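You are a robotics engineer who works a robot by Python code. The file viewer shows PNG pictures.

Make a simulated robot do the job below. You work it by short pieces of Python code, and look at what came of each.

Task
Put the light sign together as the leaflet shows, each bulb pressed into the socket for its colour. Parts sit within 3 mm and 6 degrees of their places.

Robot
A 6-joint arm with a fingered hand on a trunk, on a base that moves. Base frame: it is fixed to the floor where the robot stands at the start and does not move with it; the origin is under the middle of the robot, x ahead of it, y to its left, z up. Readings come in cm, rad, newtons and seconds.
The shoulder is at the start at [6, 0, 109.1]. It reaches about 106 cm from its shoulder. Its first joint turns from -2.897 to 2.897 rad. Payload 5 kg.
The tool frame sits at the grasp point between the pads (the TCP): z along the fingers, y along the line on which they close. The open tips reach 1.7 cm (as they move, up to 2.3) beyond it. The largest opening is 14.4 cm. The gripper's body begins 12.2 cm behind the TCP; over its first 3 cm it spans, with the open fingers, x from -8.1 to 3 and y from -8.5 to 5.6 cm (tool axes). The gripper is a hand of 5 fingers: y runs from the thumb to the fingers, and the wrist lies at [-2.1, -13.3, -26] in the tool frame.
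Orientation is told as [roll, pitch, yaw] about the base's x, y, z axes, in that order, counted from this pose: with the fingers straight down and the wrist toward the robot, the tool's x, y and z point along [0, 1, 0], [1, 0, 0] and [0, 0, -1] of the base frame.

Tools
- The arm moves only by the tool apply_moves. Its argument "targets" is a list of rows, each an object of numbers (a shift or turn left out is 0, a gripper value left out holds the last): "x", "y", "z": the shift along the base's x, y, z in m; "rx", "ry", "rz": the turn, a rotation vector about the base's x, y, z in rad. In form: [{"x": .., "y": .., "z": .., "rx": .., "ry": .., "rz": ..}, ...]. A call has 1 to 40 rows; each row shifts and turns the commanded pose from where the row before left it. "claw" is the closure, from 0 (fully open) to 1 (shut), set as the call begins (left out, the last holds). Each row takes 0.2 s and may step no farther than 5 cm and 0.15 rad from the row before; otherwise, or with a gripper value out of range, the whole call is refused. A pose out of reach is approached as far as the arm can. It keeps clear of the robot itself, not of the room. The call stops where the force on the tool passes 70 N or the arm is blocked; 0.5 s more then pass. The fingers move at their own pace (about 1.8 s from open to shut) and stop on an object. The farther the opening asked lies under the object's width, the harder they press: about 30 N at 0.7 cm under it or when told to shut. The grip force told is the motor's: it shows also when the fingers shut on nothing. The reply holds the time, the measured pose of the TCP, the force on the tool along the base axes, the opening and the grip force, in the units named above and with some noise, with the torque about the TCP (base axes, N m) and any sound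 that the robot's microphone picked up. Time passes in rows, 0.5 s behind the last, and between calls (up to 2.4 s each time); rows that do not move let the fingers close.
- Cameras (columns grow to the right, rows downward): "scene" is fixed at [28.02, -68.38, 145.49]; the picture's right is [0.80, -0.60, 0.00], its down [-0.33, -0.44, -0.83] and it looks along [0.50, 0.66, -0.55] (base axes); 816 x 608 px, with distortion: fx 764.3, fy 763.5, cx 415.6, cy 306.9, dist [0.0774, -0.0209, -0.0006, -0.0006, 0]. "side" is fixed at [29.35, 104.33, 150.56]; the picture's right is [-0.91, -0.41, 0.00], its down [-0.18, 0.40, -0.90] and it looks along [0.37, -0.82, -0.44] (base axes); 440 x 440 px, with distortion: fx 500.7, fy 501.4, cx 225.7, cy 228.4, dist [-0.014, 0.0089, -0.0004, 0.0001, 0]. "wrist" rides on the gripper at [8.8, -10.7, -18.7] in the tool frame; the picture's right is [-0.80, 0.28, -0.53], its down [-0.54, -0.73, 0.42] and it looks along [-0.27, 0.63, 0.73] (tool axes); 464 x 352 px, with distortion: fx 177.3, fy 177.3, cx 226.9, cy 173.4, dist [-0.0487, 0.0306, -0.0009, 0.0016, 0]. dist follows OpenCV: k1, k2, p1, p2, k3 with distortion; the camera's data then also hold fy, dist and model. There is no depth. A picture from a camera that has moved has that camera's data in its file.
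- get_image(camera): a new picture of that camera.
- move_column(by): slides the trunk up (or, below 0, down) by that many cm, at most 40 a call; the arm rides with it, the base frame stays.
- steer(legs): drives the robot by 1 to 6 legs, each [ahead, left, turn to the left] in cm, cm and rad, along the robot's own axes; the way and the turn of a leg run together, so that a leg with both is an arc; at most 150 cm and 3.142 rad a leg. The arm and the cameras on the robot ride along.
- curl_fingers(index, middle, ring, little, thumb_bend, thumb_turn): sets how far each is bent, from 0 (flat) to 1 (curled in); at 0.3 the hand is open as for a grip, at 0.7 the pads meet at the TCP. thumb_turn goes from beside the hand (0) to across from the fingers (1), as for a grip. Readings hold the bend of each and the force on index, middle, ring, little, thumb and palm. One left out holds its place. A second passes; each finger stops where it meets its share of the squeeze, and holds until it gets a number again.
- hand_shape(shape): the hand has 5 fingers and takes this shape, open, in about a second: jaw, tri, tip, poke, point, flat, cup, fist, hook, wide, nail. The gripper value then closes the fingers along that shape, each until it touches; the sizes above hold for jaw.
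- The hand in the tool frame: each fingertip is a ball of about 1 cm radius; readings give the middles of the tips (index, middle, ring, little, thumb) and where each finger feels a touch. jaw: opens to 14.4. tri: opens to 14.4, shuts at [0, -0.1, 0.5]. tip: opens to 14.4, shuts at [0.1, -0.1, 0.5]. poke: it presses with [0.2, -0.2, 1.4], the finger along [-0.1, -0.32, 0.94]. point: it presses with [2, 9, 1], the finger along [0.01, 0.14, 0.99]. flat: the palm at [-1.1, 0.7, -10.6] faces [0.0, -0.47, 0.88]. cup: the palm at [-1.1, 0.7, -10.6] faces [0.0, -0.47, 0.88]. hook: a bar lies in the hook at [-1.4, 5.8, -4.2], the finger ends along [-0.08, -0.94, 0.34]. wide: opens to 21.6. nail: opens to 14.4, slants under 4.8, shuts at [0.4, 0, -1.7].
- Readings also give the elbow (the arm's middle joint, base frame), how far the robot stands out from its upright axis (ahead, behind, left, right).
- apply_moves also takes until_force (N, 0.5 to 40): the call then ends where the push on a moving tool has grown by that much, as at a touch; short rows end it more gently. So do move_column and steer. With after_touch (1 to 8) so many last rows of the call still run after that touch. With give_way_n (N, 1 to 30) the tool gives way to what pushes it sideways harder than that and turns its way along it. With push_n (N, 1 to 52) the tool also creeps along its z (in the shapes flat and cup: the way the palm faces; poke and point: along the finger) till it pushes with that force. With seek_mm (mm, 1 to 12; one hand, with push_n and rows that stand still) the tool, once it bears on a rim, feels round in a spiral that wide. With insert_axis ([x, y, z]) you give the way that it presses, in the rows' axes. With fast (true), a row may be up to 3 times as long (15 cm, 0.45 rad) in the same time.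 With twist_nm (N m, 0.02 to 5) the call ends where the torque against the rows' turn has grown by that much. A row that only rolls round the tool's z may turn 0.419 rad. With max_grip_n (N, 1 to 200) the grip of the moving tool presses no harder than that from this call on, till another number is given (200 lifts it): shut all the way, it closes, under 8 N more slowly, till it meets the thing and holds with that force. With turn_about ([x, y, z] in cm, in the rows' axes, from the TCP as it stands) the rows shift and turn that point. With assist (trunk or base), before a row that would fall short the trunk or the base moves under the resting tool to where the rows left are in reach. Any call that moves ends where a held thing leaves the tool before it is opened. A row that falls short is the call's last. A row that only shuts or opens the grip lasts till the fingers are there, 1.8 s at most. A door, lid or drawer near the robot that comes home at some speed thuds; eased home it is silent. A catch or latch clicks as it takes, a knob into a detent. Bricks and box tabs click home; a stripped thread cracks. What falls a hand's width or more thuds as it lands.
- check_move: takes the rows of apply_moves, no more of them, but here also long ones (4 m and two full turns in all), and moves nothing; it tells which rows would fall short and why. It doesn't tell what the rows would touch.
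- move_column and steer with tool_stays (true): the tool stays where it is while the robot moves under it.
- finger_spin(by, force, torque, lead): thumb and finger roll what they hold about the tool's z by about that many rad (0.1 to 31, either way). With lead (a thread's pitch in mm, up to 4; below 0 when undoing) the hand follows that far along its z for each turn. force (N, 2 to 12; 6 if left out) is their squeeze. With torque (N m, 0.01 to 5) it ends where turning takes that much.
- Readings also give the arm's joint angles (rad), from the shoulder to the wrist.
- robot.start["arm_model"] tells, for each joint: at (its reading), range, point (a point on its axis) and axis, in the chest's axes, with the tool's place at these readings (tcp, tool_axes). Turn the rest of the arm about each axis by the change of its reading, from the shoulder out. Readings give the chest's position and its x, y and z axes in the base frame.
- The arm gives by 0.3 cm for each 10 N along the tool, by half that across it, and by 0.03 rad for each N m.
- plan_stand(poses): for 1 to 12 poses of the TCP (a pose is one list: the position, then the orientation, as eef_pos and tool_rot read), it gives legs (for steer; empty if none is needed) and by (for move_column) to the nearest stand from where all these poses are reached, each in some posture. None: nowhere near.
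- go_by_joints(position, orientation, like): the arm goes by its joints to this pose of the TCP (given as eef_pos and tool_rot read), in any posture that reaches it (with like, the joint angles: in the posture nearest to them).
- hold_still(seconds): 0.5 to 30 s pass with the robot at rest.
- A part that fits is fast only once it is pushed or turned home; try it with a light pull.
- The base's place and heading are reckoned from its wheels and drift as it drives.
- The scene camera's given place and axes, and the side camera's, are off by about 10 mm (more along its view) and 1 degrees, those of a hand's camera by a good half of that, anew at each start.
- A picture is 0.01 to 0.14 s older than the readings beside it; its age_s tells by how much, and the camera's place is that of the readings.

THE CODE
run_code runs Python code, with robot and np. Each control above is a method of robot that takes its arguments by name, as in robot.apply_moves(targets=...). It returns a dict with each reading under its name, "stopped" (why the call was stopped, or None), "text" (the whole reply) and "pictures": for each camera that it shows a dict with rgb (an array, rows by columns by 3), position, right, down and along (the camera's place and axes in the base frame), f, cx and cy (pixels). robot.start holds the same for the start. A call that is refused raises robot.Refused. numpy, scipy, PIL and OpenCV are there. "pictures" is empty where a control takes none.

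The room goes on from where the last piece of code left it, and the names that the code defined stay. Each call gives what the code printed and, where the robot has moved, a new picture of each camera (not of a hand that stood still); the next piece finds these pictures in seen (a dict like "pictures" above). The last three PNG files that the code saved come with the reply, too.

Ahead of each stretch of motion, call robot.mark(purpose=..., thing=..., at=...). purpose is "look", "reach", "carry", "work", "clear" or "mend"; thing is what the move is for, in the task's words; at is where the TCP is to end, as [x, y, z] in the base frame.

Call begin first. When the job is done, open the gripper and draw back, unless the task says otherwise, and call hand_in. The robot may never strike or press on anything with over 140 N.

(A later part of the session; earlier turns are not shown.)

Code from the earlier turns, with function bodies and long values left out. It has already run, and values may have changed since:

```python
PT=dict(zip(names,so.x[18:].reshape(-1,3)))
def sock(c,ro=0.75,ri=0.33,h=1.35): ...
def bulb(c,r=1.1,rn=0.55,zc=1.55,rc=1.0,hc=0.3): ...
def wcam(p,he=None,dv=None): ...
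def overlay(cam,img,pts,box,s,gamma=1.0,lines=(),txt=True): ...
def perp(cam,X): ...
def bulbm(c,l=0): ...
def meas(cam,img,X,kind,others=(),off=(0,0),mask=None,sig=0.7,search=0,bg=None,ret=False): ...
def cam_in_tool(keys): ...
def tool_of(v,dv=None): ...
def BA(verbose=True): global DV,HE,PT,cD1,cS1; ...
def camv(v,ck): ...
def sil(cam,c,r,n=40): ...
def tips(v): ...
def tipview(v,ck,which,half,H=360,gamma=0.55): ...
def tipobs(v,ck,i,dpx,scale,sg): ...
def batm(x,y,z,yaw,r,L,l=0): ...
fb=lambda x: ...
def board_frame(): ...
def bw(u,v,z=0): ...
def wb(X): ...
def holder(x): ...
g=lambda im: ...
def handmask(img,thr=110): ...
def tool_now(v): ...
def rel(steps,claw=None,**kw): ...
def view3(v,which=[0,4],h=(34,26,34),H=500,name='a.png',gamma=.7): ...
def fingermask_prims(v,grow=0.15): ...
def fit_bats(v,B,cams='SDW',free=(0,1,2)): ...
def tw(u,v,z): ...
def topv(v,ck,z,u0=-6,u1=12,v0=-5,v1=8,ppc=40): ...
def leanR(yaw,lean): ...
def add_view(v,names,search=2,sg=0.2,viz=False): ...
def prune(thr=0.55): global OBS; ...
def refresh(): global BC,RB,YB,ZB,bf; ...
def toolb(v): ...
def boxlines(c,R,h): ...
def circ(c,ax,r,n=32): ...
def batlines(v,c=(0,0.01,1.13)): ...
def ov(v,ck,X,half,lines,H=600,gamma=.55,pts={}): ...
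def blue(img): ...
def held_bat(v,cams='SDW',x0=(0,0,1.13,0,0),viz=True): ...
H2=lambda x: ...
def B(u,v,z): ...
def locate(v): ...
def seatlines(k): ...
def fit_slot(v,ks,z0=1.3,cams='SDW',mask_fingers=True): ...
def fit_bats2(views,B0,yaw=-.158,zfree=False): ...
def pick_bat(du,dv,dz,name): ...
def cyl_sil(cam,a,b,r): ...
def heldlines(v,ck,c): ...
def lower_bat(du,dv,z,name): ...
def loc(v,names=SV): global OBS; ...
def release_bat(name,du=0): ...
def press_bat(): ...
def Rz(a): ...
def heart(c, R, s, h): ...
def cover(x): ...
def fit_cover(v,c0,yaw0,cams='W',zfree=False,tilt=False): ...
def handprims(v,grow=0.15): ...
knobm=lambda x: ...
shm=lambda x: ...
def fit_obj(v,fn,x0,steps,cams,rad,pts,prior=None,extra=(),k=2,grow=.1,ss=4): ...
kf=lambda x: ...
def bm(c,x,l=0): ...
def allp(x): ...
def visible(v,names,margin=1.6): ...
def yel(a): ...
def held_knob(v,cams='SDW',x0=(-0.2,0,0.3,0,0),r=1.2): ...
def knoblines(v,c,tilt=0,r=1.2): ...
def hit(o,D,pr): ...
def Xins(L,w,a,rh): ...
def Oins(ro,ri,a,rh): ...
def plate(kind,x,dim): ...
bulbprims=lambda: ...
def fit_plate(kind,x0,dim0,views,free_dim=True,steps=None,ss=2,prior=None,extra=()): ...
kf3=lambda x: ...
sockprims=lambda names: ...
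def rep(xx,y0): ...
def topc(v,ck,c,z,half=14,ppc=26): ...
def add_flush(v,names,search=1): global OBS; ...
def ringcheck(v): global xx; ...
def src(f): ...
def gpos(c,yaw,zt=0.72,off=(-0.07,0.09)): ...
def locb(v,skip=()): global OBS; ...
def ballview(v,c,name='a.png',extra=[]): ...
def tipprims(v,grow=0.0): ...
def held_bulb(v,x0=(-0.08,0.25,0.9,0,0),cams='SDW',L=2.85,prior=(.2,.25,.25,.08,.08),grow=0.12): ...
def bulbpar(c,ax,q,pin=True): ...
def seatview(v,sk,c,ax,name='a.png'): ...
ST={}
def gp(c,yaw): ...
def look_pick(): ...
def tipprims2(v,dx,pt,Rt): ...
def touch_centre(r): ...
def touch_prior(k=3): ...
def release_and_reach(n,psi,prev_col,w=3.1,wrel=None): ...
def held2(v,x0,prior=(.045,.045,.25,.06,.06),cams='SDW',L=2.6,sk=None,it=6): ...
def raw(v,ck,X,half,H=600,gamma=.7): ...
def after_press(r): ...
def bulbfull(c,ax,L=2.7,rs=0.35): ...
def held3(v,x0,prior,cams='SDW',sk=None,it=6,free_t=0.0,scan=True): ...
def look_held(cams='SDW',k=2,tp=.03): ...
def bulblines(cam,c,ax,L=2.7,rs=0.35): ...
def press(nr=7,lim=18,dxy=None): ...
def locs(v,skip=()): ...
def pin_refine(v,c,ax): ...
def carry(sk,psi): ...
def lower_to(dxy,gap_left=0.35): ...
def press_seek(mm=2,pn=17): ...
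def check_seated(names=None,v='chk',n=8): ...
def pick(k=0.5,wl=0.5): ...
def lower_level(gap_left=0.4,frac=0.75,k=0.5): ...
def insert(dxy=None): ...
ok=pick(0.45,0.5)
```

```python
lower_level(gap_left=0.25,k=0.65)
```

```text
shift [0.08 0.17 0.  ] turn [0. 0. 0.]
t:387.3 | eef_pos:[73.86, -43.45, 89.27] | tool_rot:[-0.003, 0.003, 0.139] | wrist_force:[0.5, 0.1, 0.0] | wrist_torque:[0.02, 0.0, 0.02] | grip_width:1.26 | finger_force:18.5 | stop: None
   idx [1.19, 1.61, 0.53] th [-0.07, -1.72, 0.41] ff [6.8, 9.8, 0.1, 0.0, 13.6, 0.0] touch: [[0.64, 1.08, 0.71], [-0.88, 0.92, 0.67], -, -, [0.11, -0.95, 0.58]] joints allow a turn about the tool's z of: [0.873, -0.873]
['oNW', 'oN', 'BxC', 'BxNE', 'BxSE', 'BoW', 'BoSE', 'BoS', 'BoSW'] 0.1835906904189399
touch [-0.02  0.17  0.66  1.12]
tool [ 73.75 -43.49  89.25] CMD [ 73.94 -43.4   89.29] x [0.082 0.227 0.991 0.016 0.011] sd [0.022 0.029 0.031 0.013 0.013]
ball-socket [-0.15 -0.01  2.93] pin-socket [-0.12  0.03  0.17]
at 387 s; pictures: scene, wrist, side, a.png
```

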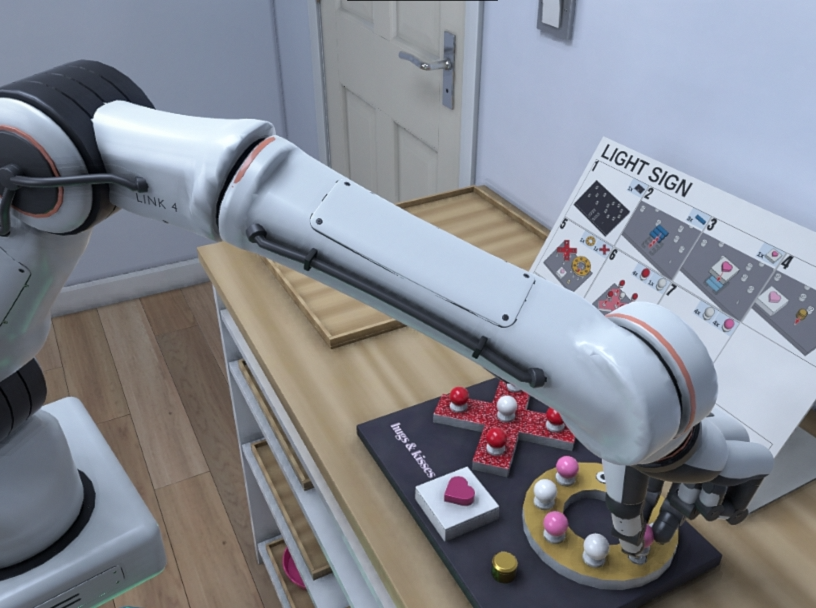

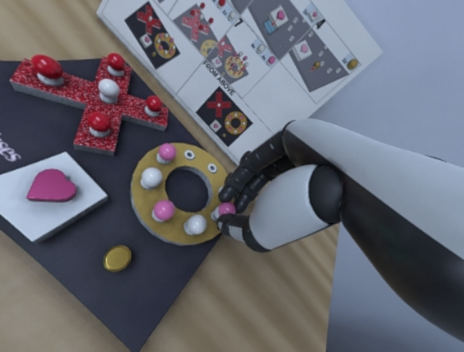

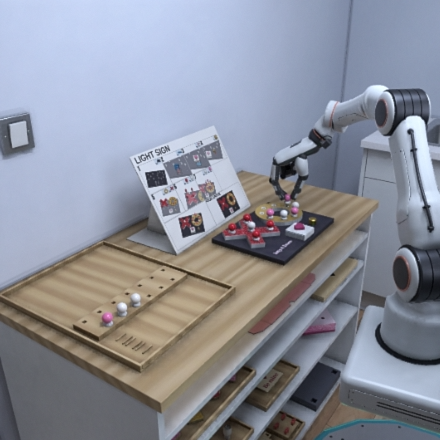

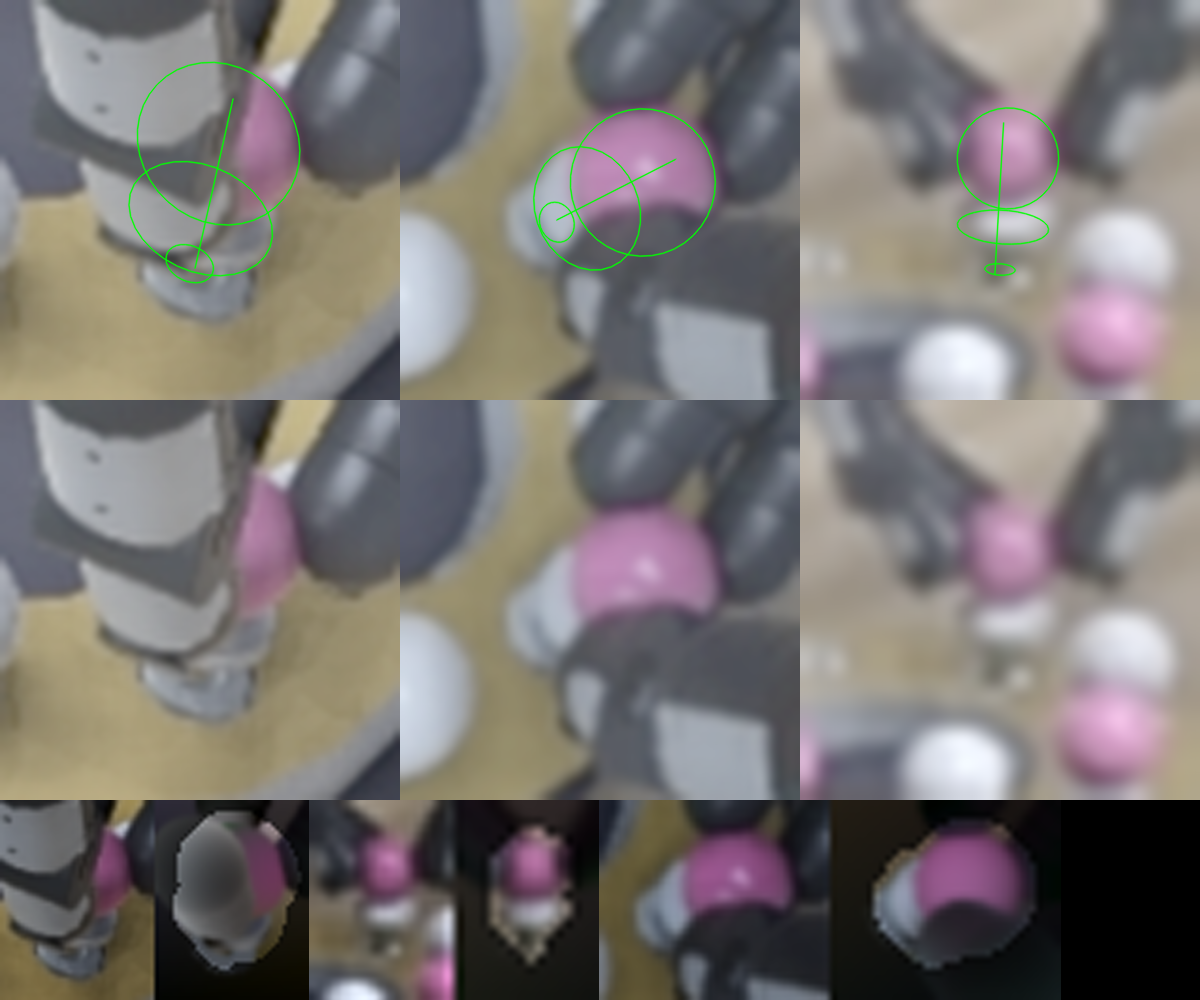

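```python
press_seek(2,17)
```

```text
t:392.0 | eef_pos:[73.93, -43.49, 87.92] | tool_rot:[-0.008, -0.016, 0.136] | wrist_force:[-1.6, 0.1, 4.1] | wrist_torque:[0.04, 0.03, 0.04] | grip_width:1.35 | finger_force:23.8 | stop: stopped in row 2: it sank and bears again, or is held from two sides; the commanded pose is now the measured one
   idx [1.33, 1.66, 0.33] th [-0.07, -1.72, 0.41] ff [12.0, 12.8, 0.1, 0.0, 21.1, 0.0] mean force: [0.59, -0.85, 5.56] touch: [[0.76, 1.07, 0.63], [-0.71, 0.89, 0.71], -, -, [0.21, -0.88, 0.61]] joints allow a turn about the tool's z of: [0.698, -1.047] the tool went since the first touch: [-0.02, -0.02, -0.53] heard: snap stopped in row 2: it sank and bears again, or is held from two sides; the commanded pose is now the measured one
TCP over socket 2.56 ball (touch) [ 0.   -0.08  1.83]
SNAP
at 392 s; pictures: scene, wrist, side, a.png
```

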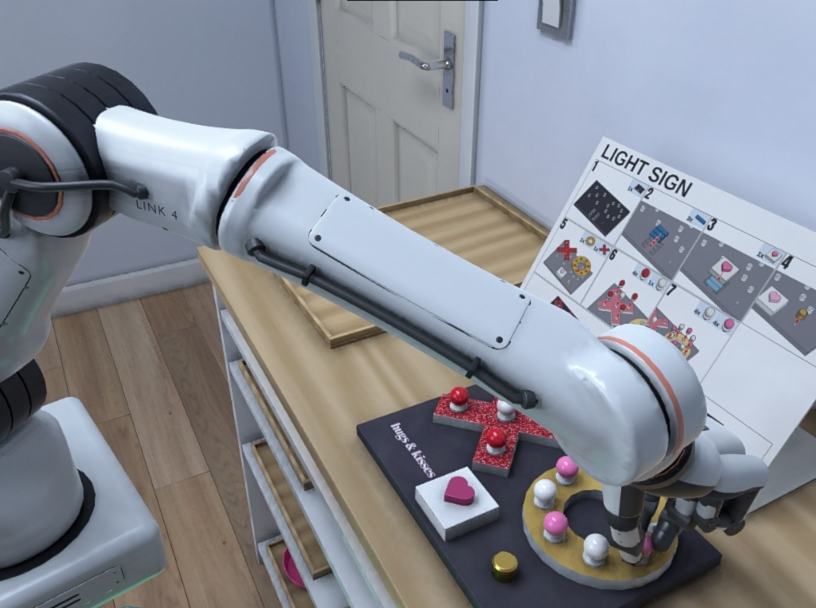

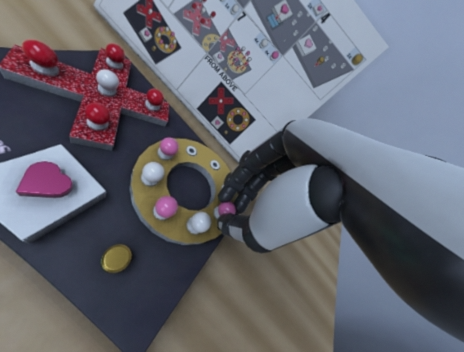

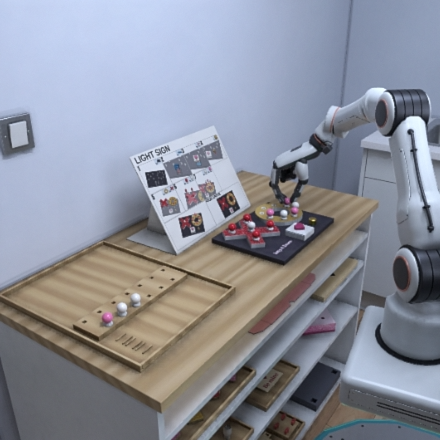

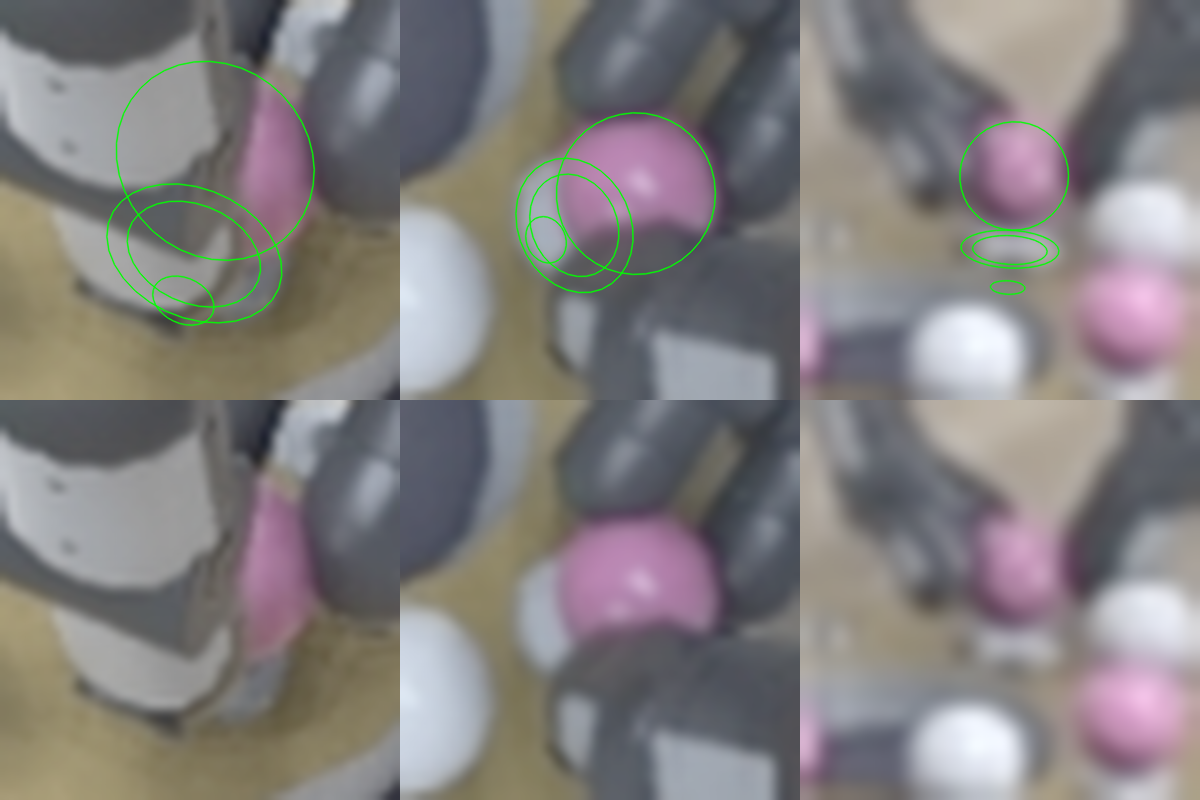

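```python
release_and_reach('f2',0,'pink')
check_seated(['oE','oSE'])
```

```text
t:393.3 | eef_pos:[74.1, -43.57, 90.87] | tool_rot:[-0.01, -0.014, 0.136] | wrist_force:[0.5, 0.2, 0.3] | wrist_torque:[-0.02, -0.02, -0.02] | grip_width:3.07 | finger_force:0.0 | stop: None
   idx [1.32, 2.57, 0.58] th [0.06, -2.52, 0.44] ff [0.1, 0.1, 0.1, 0.0, 0.1, 0.0] joints allow a turn about the tool's z of: [0.873, -0.873]
t:398.0 | eef_pos:[88.73, 24.11, 88.49] | tool_rot:[-0.004, 0.001, -0.169] | wrist_force:[0.3, 0.3, -0.2] | wrist_torque:[0.0, -0.01, 0.07] | grip_width:3.15 | finger_force:0.1 | stop: None
   idx [1.32, 2.57, 0.61] th [0.06, -2.75, 0.36] ff [0.0, 0.1, 0.0, 0.0, 0.1, 0.0] joints allow a turn about the tool's z of: [1.92, -0.349]
(['f0', 'f1'], np.float64(0.5258939684936447))
bulb [88.78 24.04 85.71] vs map [-0.02 -0.03  0.  ] sd [0.017 0.018] tool [88.67 24.06 88.69] [-0.002 -0.    -0.171] move [-0.13  0.06 -2.14]
oE pink off seat [ 0.03  0.03 -0.05] sd [0.02 0.01 0.02] height only [-0.]
oSE white off seat [ 0.04 -0.05  0.05] sd [0.02 0.01 0.03] height only [0.02]
at 398 s; pictures: scene, wrist, side, a.png, b.png
```

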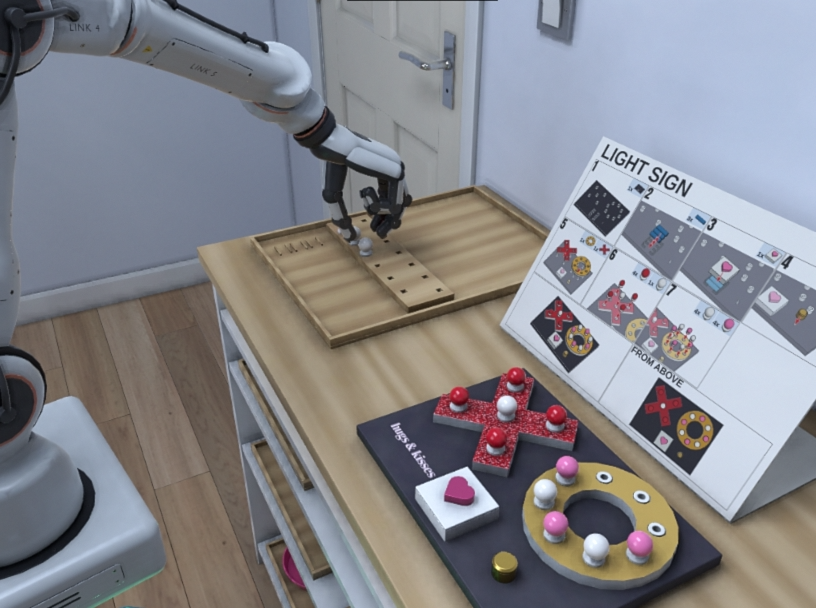

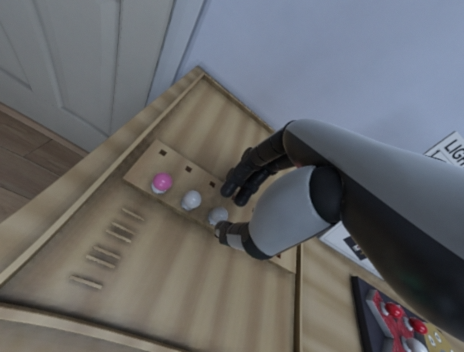

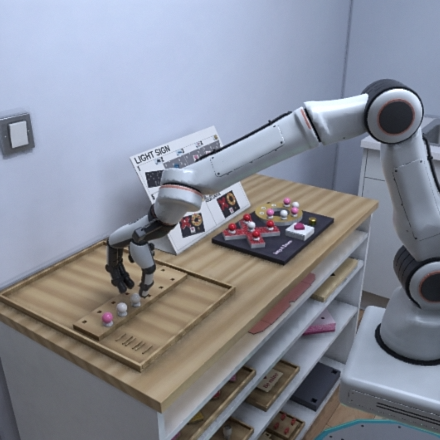

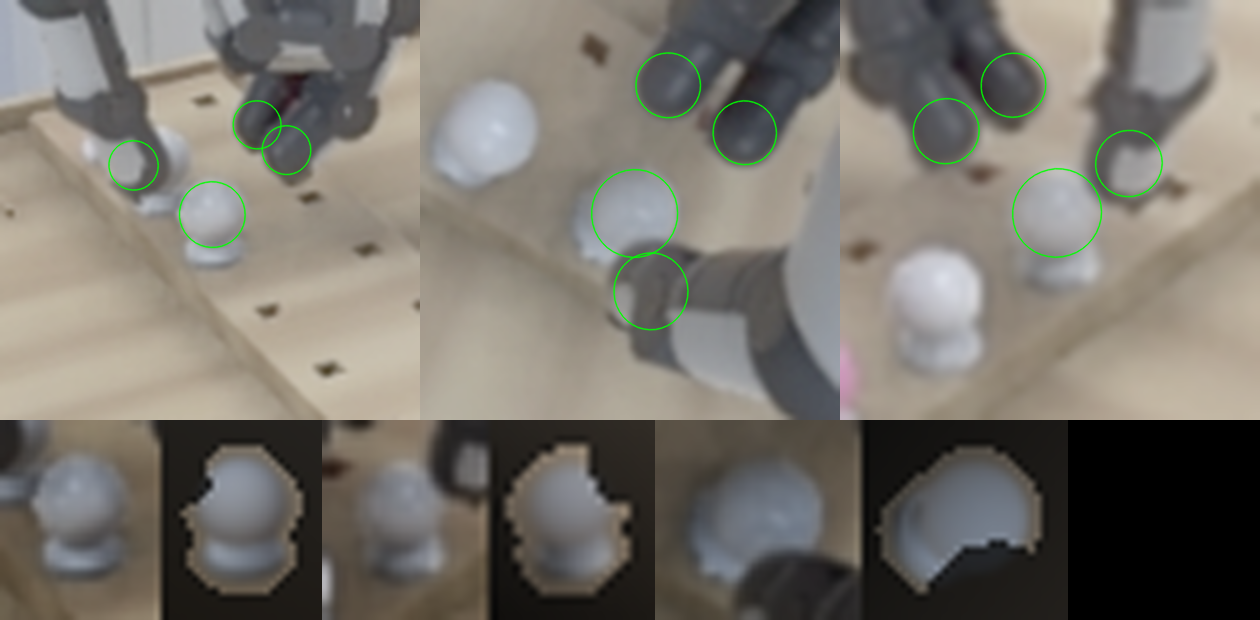

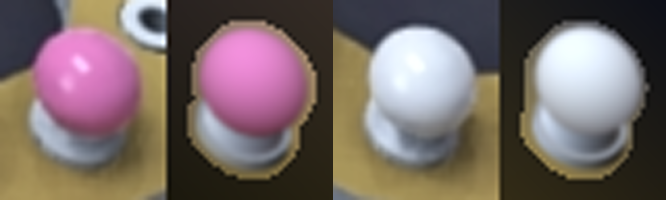

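```python
ok=pick(0.4,0.4); print(ok)
if ok: carry('oNW',18)
```

```text
down by [-0.08 -0.   -1.95]
t:399.4 | eef_pos:[88.58, 24.16, 86.56] | tool_rot:[-0.004, -0.001, -0.167] | wrist_force:[-0.7, 0.0, 0.2] | wrist_torque:[0.02, -0.03, 0.03] | grip_width:3.15 | finger_force:0.0 | stop: None
   idx [1.32, 2.57, 0.61] th [0.06, -2.75, 0.36] ff [0.0, 0.0, 0.1, 0.2, 0.0, 0.0] joints allow a turn about the tool's z of: [1.92, -0.175]
t:400.9 | eef_pos:[88.62, 24.11, 86.5] | tool_rot:[-0.004, -0.001, -0.169] | wrist_force:[-0.3, -0.3, -0.3] | wrist_torque:[-0.01, 0.01, -0.01] | grip_width:1.53 | finger_force:13.2 | stop: None
   idx [1.24, 1.5, 0.54] th [-0.01, -1.83, 0.44] ff [5.0, 4.2, 0.0, 0.0, 10.1, 0.0] mean force: [0.09, -0.03, 0.42] touch: [[0.71, 1.07, 0.69], [-0.84, 0.9, 0.6], -, -, [0.06, -1.0, 0.57]] joints allow a turn about the tool's z of: [1.92, -0.175]
True
t:402.8 | eef_pos:[88.56, 24.21, 90.13] | tool_rot:[-0.004, -0.001, -0.169] | wrist_force:[-0.1, 0.0, -0.3] | wrist_torque:[0.0, -0.03, 0.01] | grip_width:1.28 | finger_force:17.9 | stop: None
   idx [1.24, 1.5, 0.54] th [-0.01, -1.83, 0.44] ff [7.6, 8.1, 0.1, 0.0, 15.3, 0.1] touch: [[0.83, 1.08, 0.66], [-0.78, 0.98, 0.66], -, -, [-0.03, -0.95, 0.56]] joints allow a turn about the tool's z of: [1.92, -0.349]
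after lift: touch [0.06 0.18 0.62 1.15] x [ 0.071  0.229  0.938 -0.001 -0.056] sd [0.018 0.023 0.025 0.02  0.016]
   pin S du px 0.85 contrast 25.1
   pin D du px -0.47 contrast 8.9
   refined [ 0.071  0.229  0.938 -0.002  0.001]
t:407.2 | eef_pos:[79.42, -34.69, 89.75] | tool_rot:[-0.004, 0.003, 0.138] | wrist_force:[-0.6, 0.5, 0.3] | wrist_torque:[0.02, 0.01, -0.01] | grip_width:1.29 | finger_force:17.7 | stop: None
   idx [1.31, 1.45, 0.47] th [-0.03, -1.69, 0.44] ff [8.3, 8.7, 0.0, 0.0, 14.7, 0.0] touch: [[0.73, 1.01, 0.65], [-0.79, 0.98, 0.67], -, -, [-0.06, -0.88, 0.59]] joints allow a turn about the tool's z of: [0.698, -1.222]
['BxNW', 'BxC', 'BxNE', 'BxSE', 'BoW', 'BoE', 'BoSE', 'BoS', 'BoSW'] 0.3079238343893227
touch [0.02 0.21 0.63 1.11]
tool [ 79.46 -34.73  89.68] CMD [ 79.41 -34.73  89.87] x [0.05  0.168 0.929 0.002 0.008] sd [0.02  0.025 0.027 0.011 0.013]
ball-socket [ 0.   -0.09  3.41] pin-socket [ 0.01 -0.1   0.65]
at 407 s; pictures: scene, wrist, side, b.png, a.png
```

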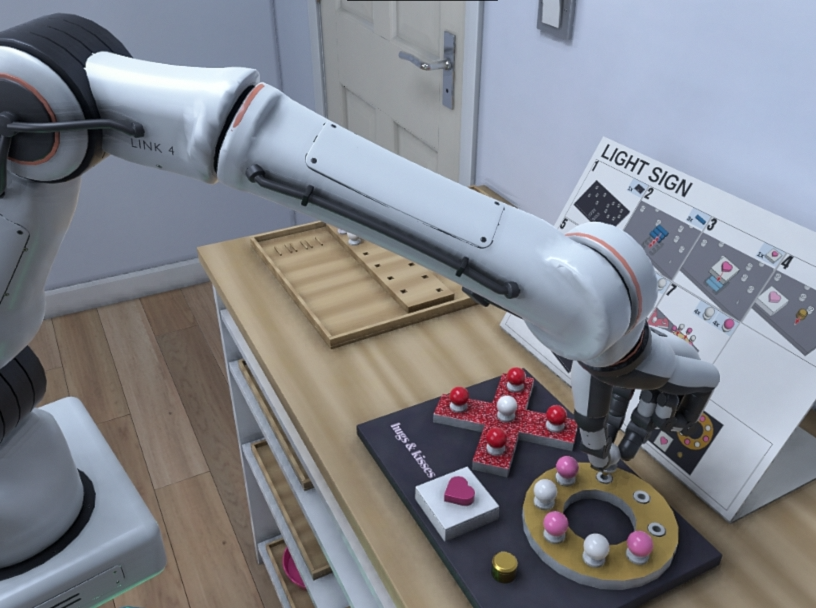

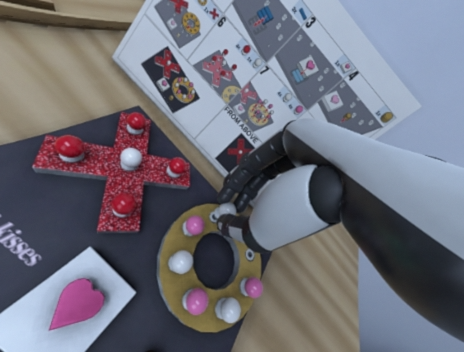

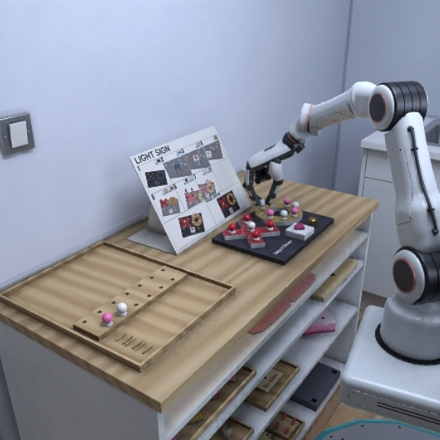

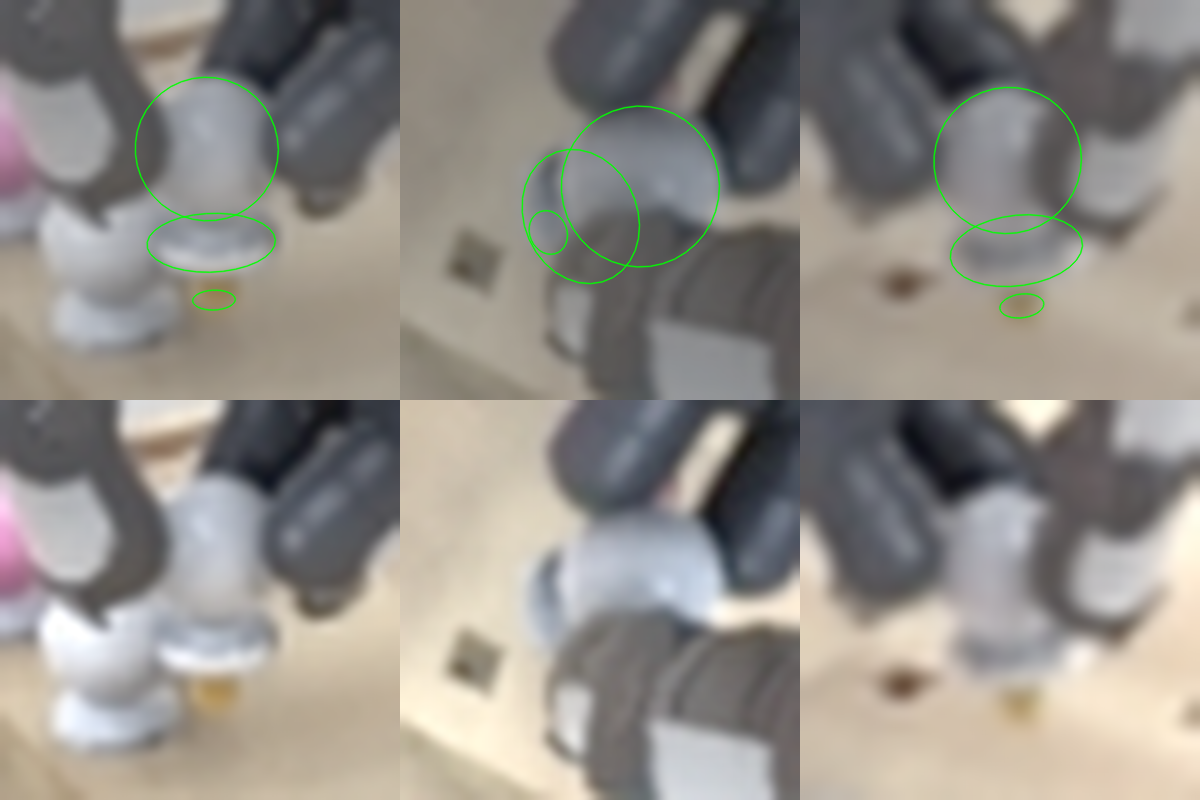

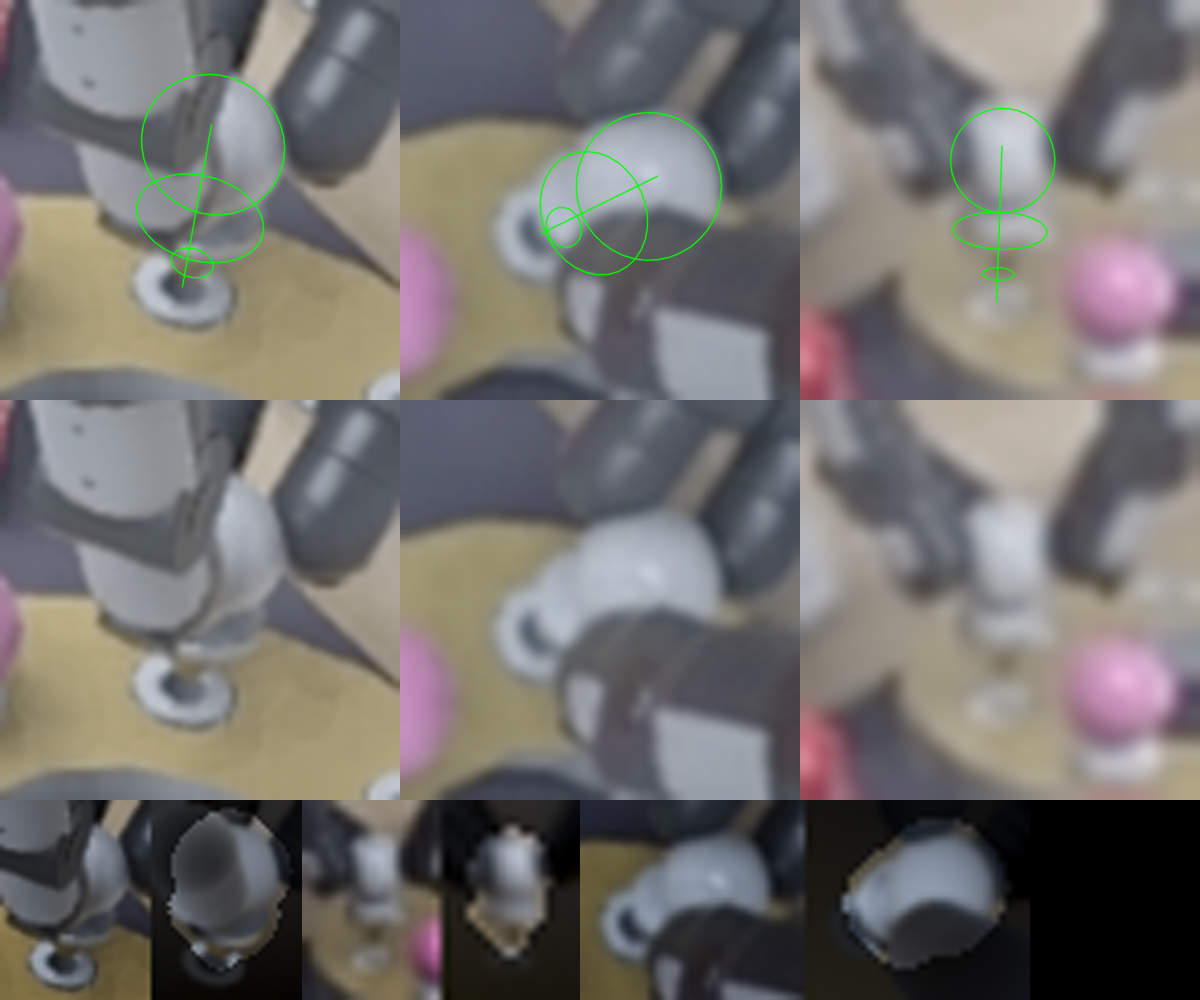

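```python
def lower_and_seek(dxy,gap_left=0.25):
    sk=ST['sk']; h=np.r_[dxy,0]; z=np.array([0,0,-(ST['pin'][2]-PT[sk][2]-gap_left)])
    rel([h*.7+z*.5,h*.3+z*.5],until_force=4.5)
    return press_seek(2,17)
lower_and_seek(np.array([0.07,0.07]))
```

```text
t:407.9 | eef_pos:[79.68, -34.77, 89.3] | tool_rot:[-0.003, 0.004, 0.14] | wrist_force:[0.0, 0.5, -0.3] | wrist_torque:[0.0, 0.01, -0.02] | grip_width:1.29 | finger_force:17.9 | stop: None
   idx [1.31, 1.45, 0.47] th [-0.03, -1.69, 0.44] ff [8.3, 8.6, 0.0, 0.0, 14.7, 0.1] touch: [[0.82, 0.95, 0.69], [-0.63, 0.96, 0.63], -, -, [-0.04, -0.96, 0.59]] joints allow a turn about the tool's z of: [0.698, -1.222]
t:412.7 | eef_pos:[79.53, -34.56, 87.92] | tool_rot:[0.002, -0.008, 0.143] | wrist_force:[-1.2, 2.7, 3.7] | wrist_torque:[0.05, 0.05, 0.01] | grip_width:1.32 | finger_force:24.0 | stop: stopped in row 2: it sank and bears again, or is held from two sides; the commanded pose is now the measured one
   idx [1.15, 1.46, 0.51] th [-0.03, -1.84, 0.42] ff [13.6, 12.3, 0.1, 0.0, 21.3, 0.1] mean force: [-0.16, 1.08, 5.97] touch: [[0.73, 0.92, 0.69], [-0.71, 0.92, 0.6], -, -, [-0.04, -1.0, 0.55]] joints allow a turn about the tool's z of: [0.524, -1.222] the tool went since the first touch: [-0.02, 0.01, -0.55] heard: snap stopped in row 2: it sank and bears again, or is held from two sides; the commanded pose is now the measured one
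TCP over socket 2.51 ball (touch) [ 0.   -0.04  1.84]
SNAP
at 413 s; pictures: scene, wrist, side, a.png
```

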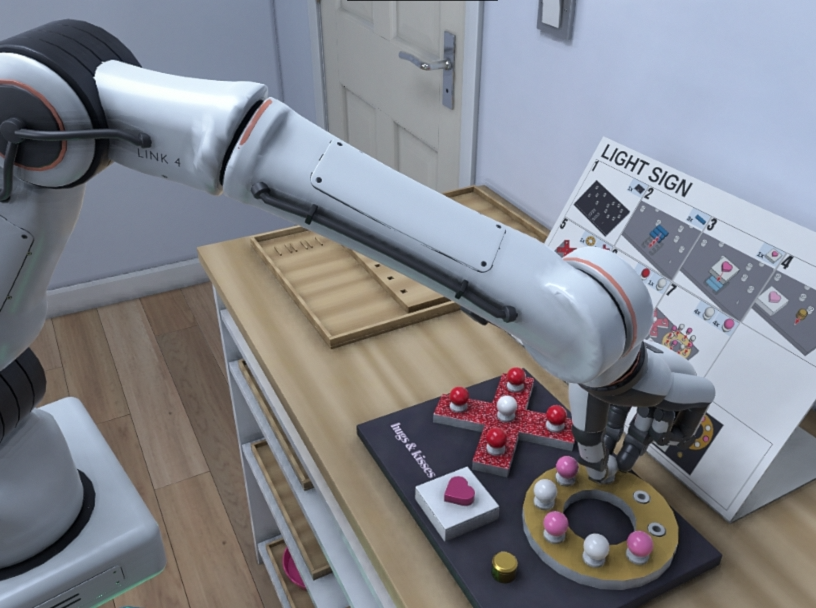

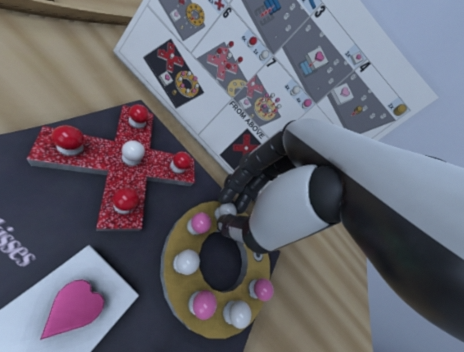

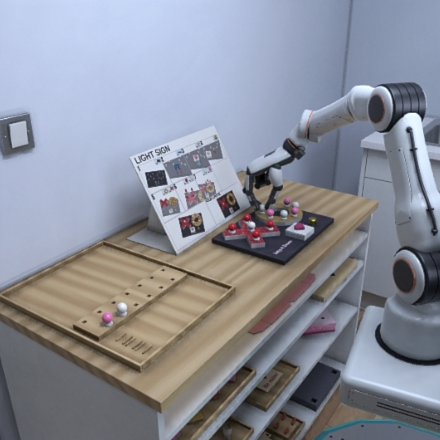

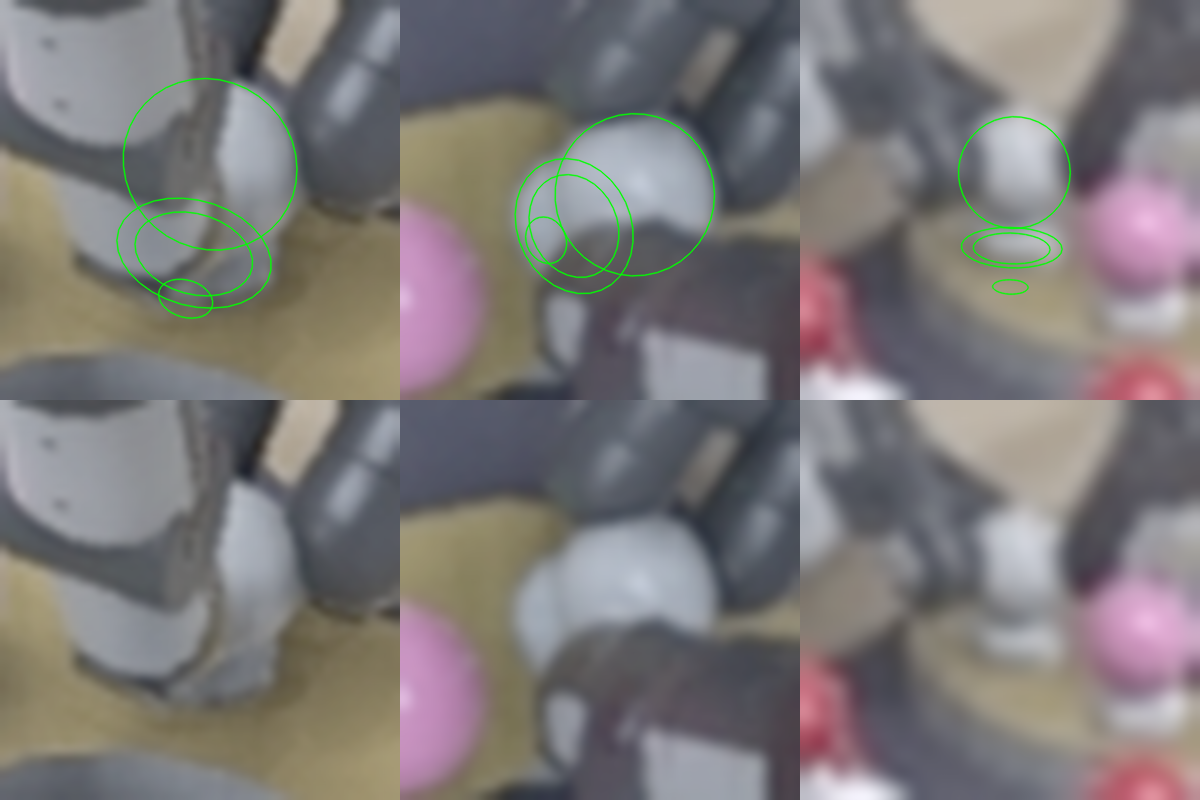

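```python
release_and_reach('f1',0,'white')
check_seated(['oNW','oW'])
```

```text
t:414.0 | eef_pos:[79.57, -34.77, 90.96] | tool_rot:[0.0, -0.01, 0.143] | wrist_force:[0.4, 1.2, -0.5] | wrist_torque:[-0.02, 0.02, 0.01] | grip_width:3.0 | finger_force:0.0 | stop: None
   idx [1.31, 2.48, 0.55] th [0.0, -2.68, 0.33] ff [0.0, 0.1, 0.0, 0.0, 0.0, 0.1] joints allow a turn about the tool's z of: [0.698, -1.047]
t:418.5 | eef_pos:[89.31, 28.55, 88.14] | tool_rot:[-0.002, -0.002, -0.171] | wrist_force:[0.2, -0.2, 0.4] | wrist_torque:[-0.01, 0.03, -0.04] | grip_width:3.1 | finger_force:0.0 | stop: None
   idx [1.31, 2.48, 0.55] th [0.0, -2.68, 0.33] ff [0.1, 0.0, 0.0, 0.0, 0.0, 0.0] joints allow a turn about the tool's z of: [1.745, -0.349]
(['f0'], np.float64(0.010084156795345564))
bulb [89.5  28.52 85.71] vs map [-0. -0.  0.] sd [0.015 0.016] tool [89.48 28.44 88.24] [ 0.001 -0.003 -0.17 ] move [-0.22  0.17 -1.69]
oNW white off seat [ 0.06 -0.01  0.02] sd [0.02 0.01 0.02] height only [0.04]
oW pink off seat [ 0.02 -0.03  0.08] sd [0.02 0.02 0.02] height only [0.06]
at 419 s; pictures: scene, wrist, side, a.png, b.png
```

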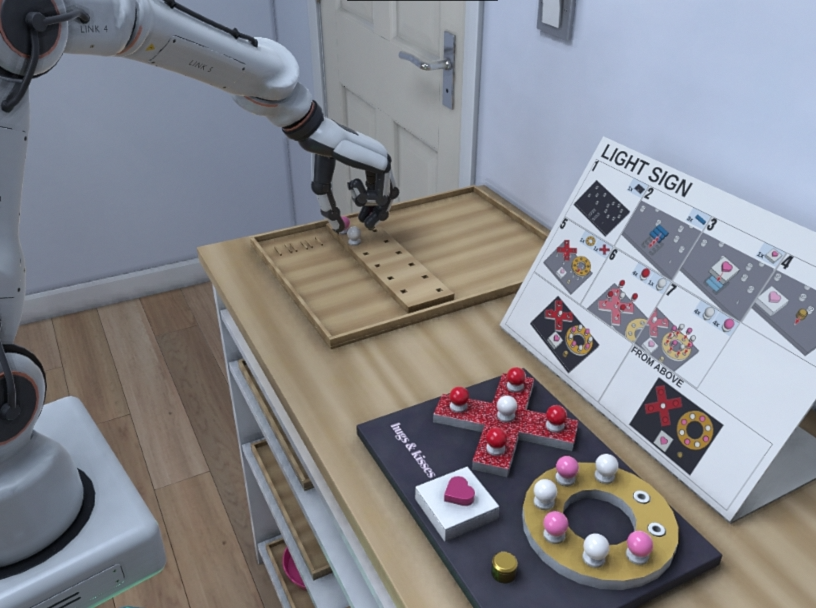

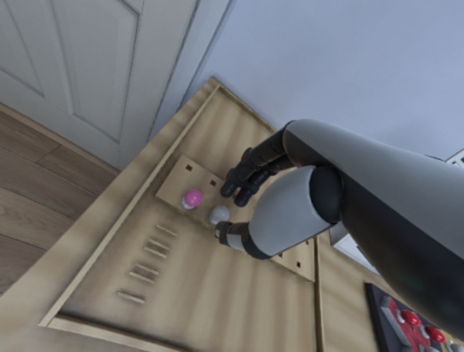

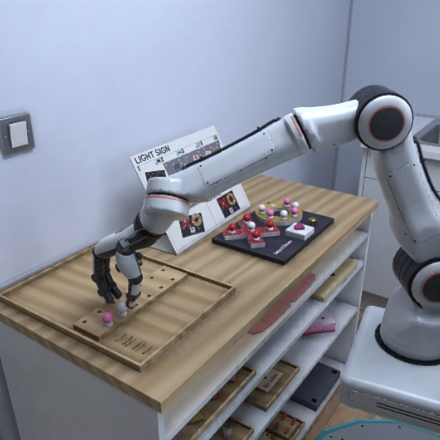

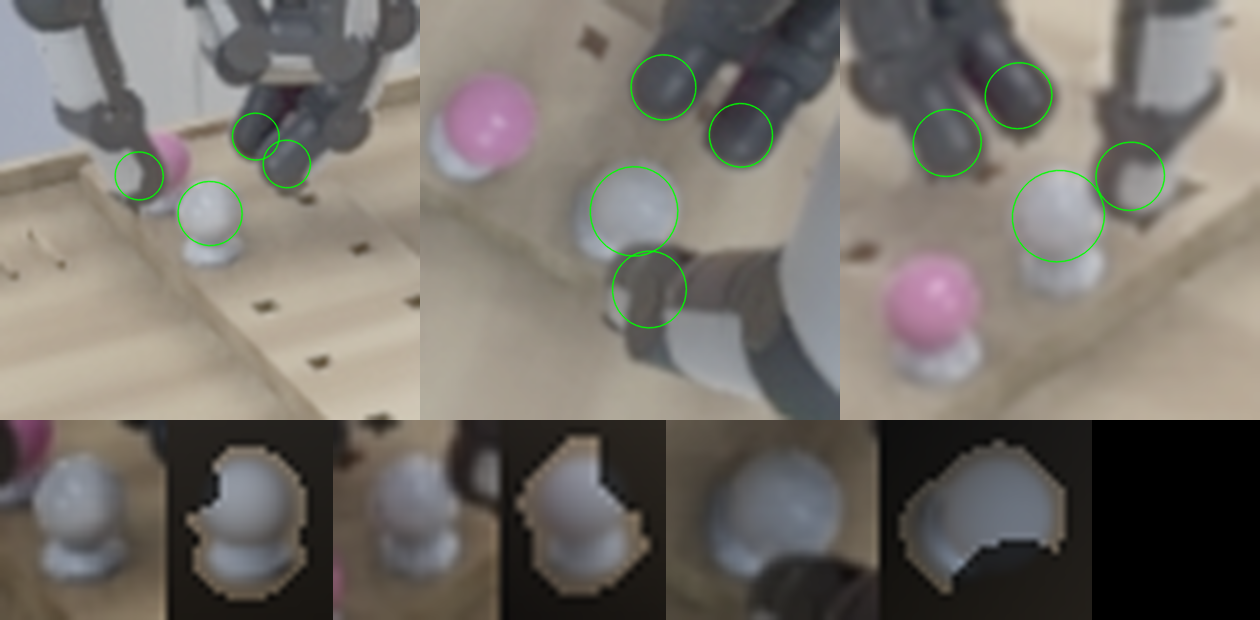

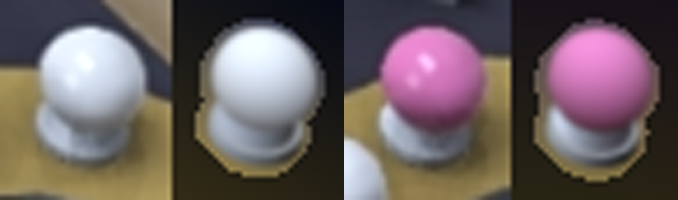

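```python
ok=pick(0.4,0.35); print(ok)
if ok: carry('oNE',-22)
```

```text
down by [-0.04  0.04 -1.79]
t:419.9 | eef_pos:[89.32, 28.52, 86.63] | tool_rot:[-0.002, -0.002, -0.171] | wrist_force:[-0.4, 0.5, 0.4] | wrist_torque:[-0.06, 0.01, -0.04] | grip_width:3.1 | finger_force:0.0 | stop: None
   idx [1.31, 2.48, 0.55] th [0.0, -2.68, 0.33] ff [0.0, 0.0, 0.1, 0.1, 0.1, 0.0] joints allow a turn about the tool's z of: [1.745, -0.349]
t:421.4 | eef_pos:[89.21, 28.48, 86.54] | tool_rot:[-0.002, -0.002, -0.171] | wrist_force:[0.5, -0.3, 1.0] | wrist_torque:[-0.03, -0.03, 0.0] | grip_width:1.36 | finger_force:14.0 | stop: None
   idx [1.32, 1.77, 0.56] th [0.0, -1.91, 0.43] ff [5.6, 4.3, 0.1, 0.0, 10.1, 0.0] mean force: [0.28, -0.16, 0.38] touch: [[0.72, 1.08, 0.81], [-0.68, 1.0, 0.69], -, -, [0.08, -0.89, 0.57]] joints allow a turn about the tool's z of: [1.745, -0.349]
True
t:423.3 | eef_pos:[89.24, 28.55, 90.16] | tool_rot:[-0.002, -0.002, -0.171] | wrist_force:[0.4, -0.1, 0.0] | wrist_torque:[0.02, -0.03, -0.01] | grip_width:1.26 | finger_force:18.3 | stop: None
   idx [1.27, 1.58, 0.57] th [-0.05, -1.73, 0.4] ff [8.0, 8.5, 0.1, 0.0, 15.2, 0.1] touch: [[0.73, 1.05, 0.64], [-0.68, 0.96, 0.68], -, -, [0.13, -1.06, 0.69]] joints allow a turn about the tool's z of: [1.571, -0.349]
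after lift: touch [0.08 0.13 0.68 1.13] x [ 0.13   0.155  0.716 -0.053  0.009] sd [0.017 0.018 0.023 0.012 0.012]
   pin S du px 0.18 contrast 13.4
   pin D du px -0.61 contrast 9.1
   refined [ 0.13   0.155  0.716 -0.016  0.04 ]
t:428.2 | eef_pos:[78.25, -42.37, 89.46] | tool_rot:[-0.001, 0.002, -0.554] | wrist_force:[-0.4, 0.5, 0.2] | wrist_torque:[-0.03, 0.01, 0.03] | grip_width:1.3 | finger_force:17.9 | stop: None
   idx [1.33, 1.49, 0.52] th [-0.05, -1.73, 0.4] ff [9.3, 9.5, 0.0, 0.0, 15.2, 0.1] touch: [[0.79, 1.04, 0.71], [-0.73, 1.01, 0.68], -, -, [0.11, -0.88, 0.55]] joints allow a turn about the tool's z of: [0.175, -1.396]
['oN', 'BoW', 'BoNW', 'BoSE', 'BoS', 'BoSW'] 0.29142227356689826
touch [0.06 0.18 0.65 1.12]
tool [ 78.11 -42.46  89.32] CMD [ 78.03 -42.4   89.64] x [ 0.131  0.18   0.763 -0.016  0.041] sd [0.017 0.019 0.024 0.01  0.01 ]
ball-socket [0.04 0.01 3.22] pin-socket [ 0.11 -0.09  0.46]
at 428 s; pictures: scene, wrist, side, b.png, a.png
```

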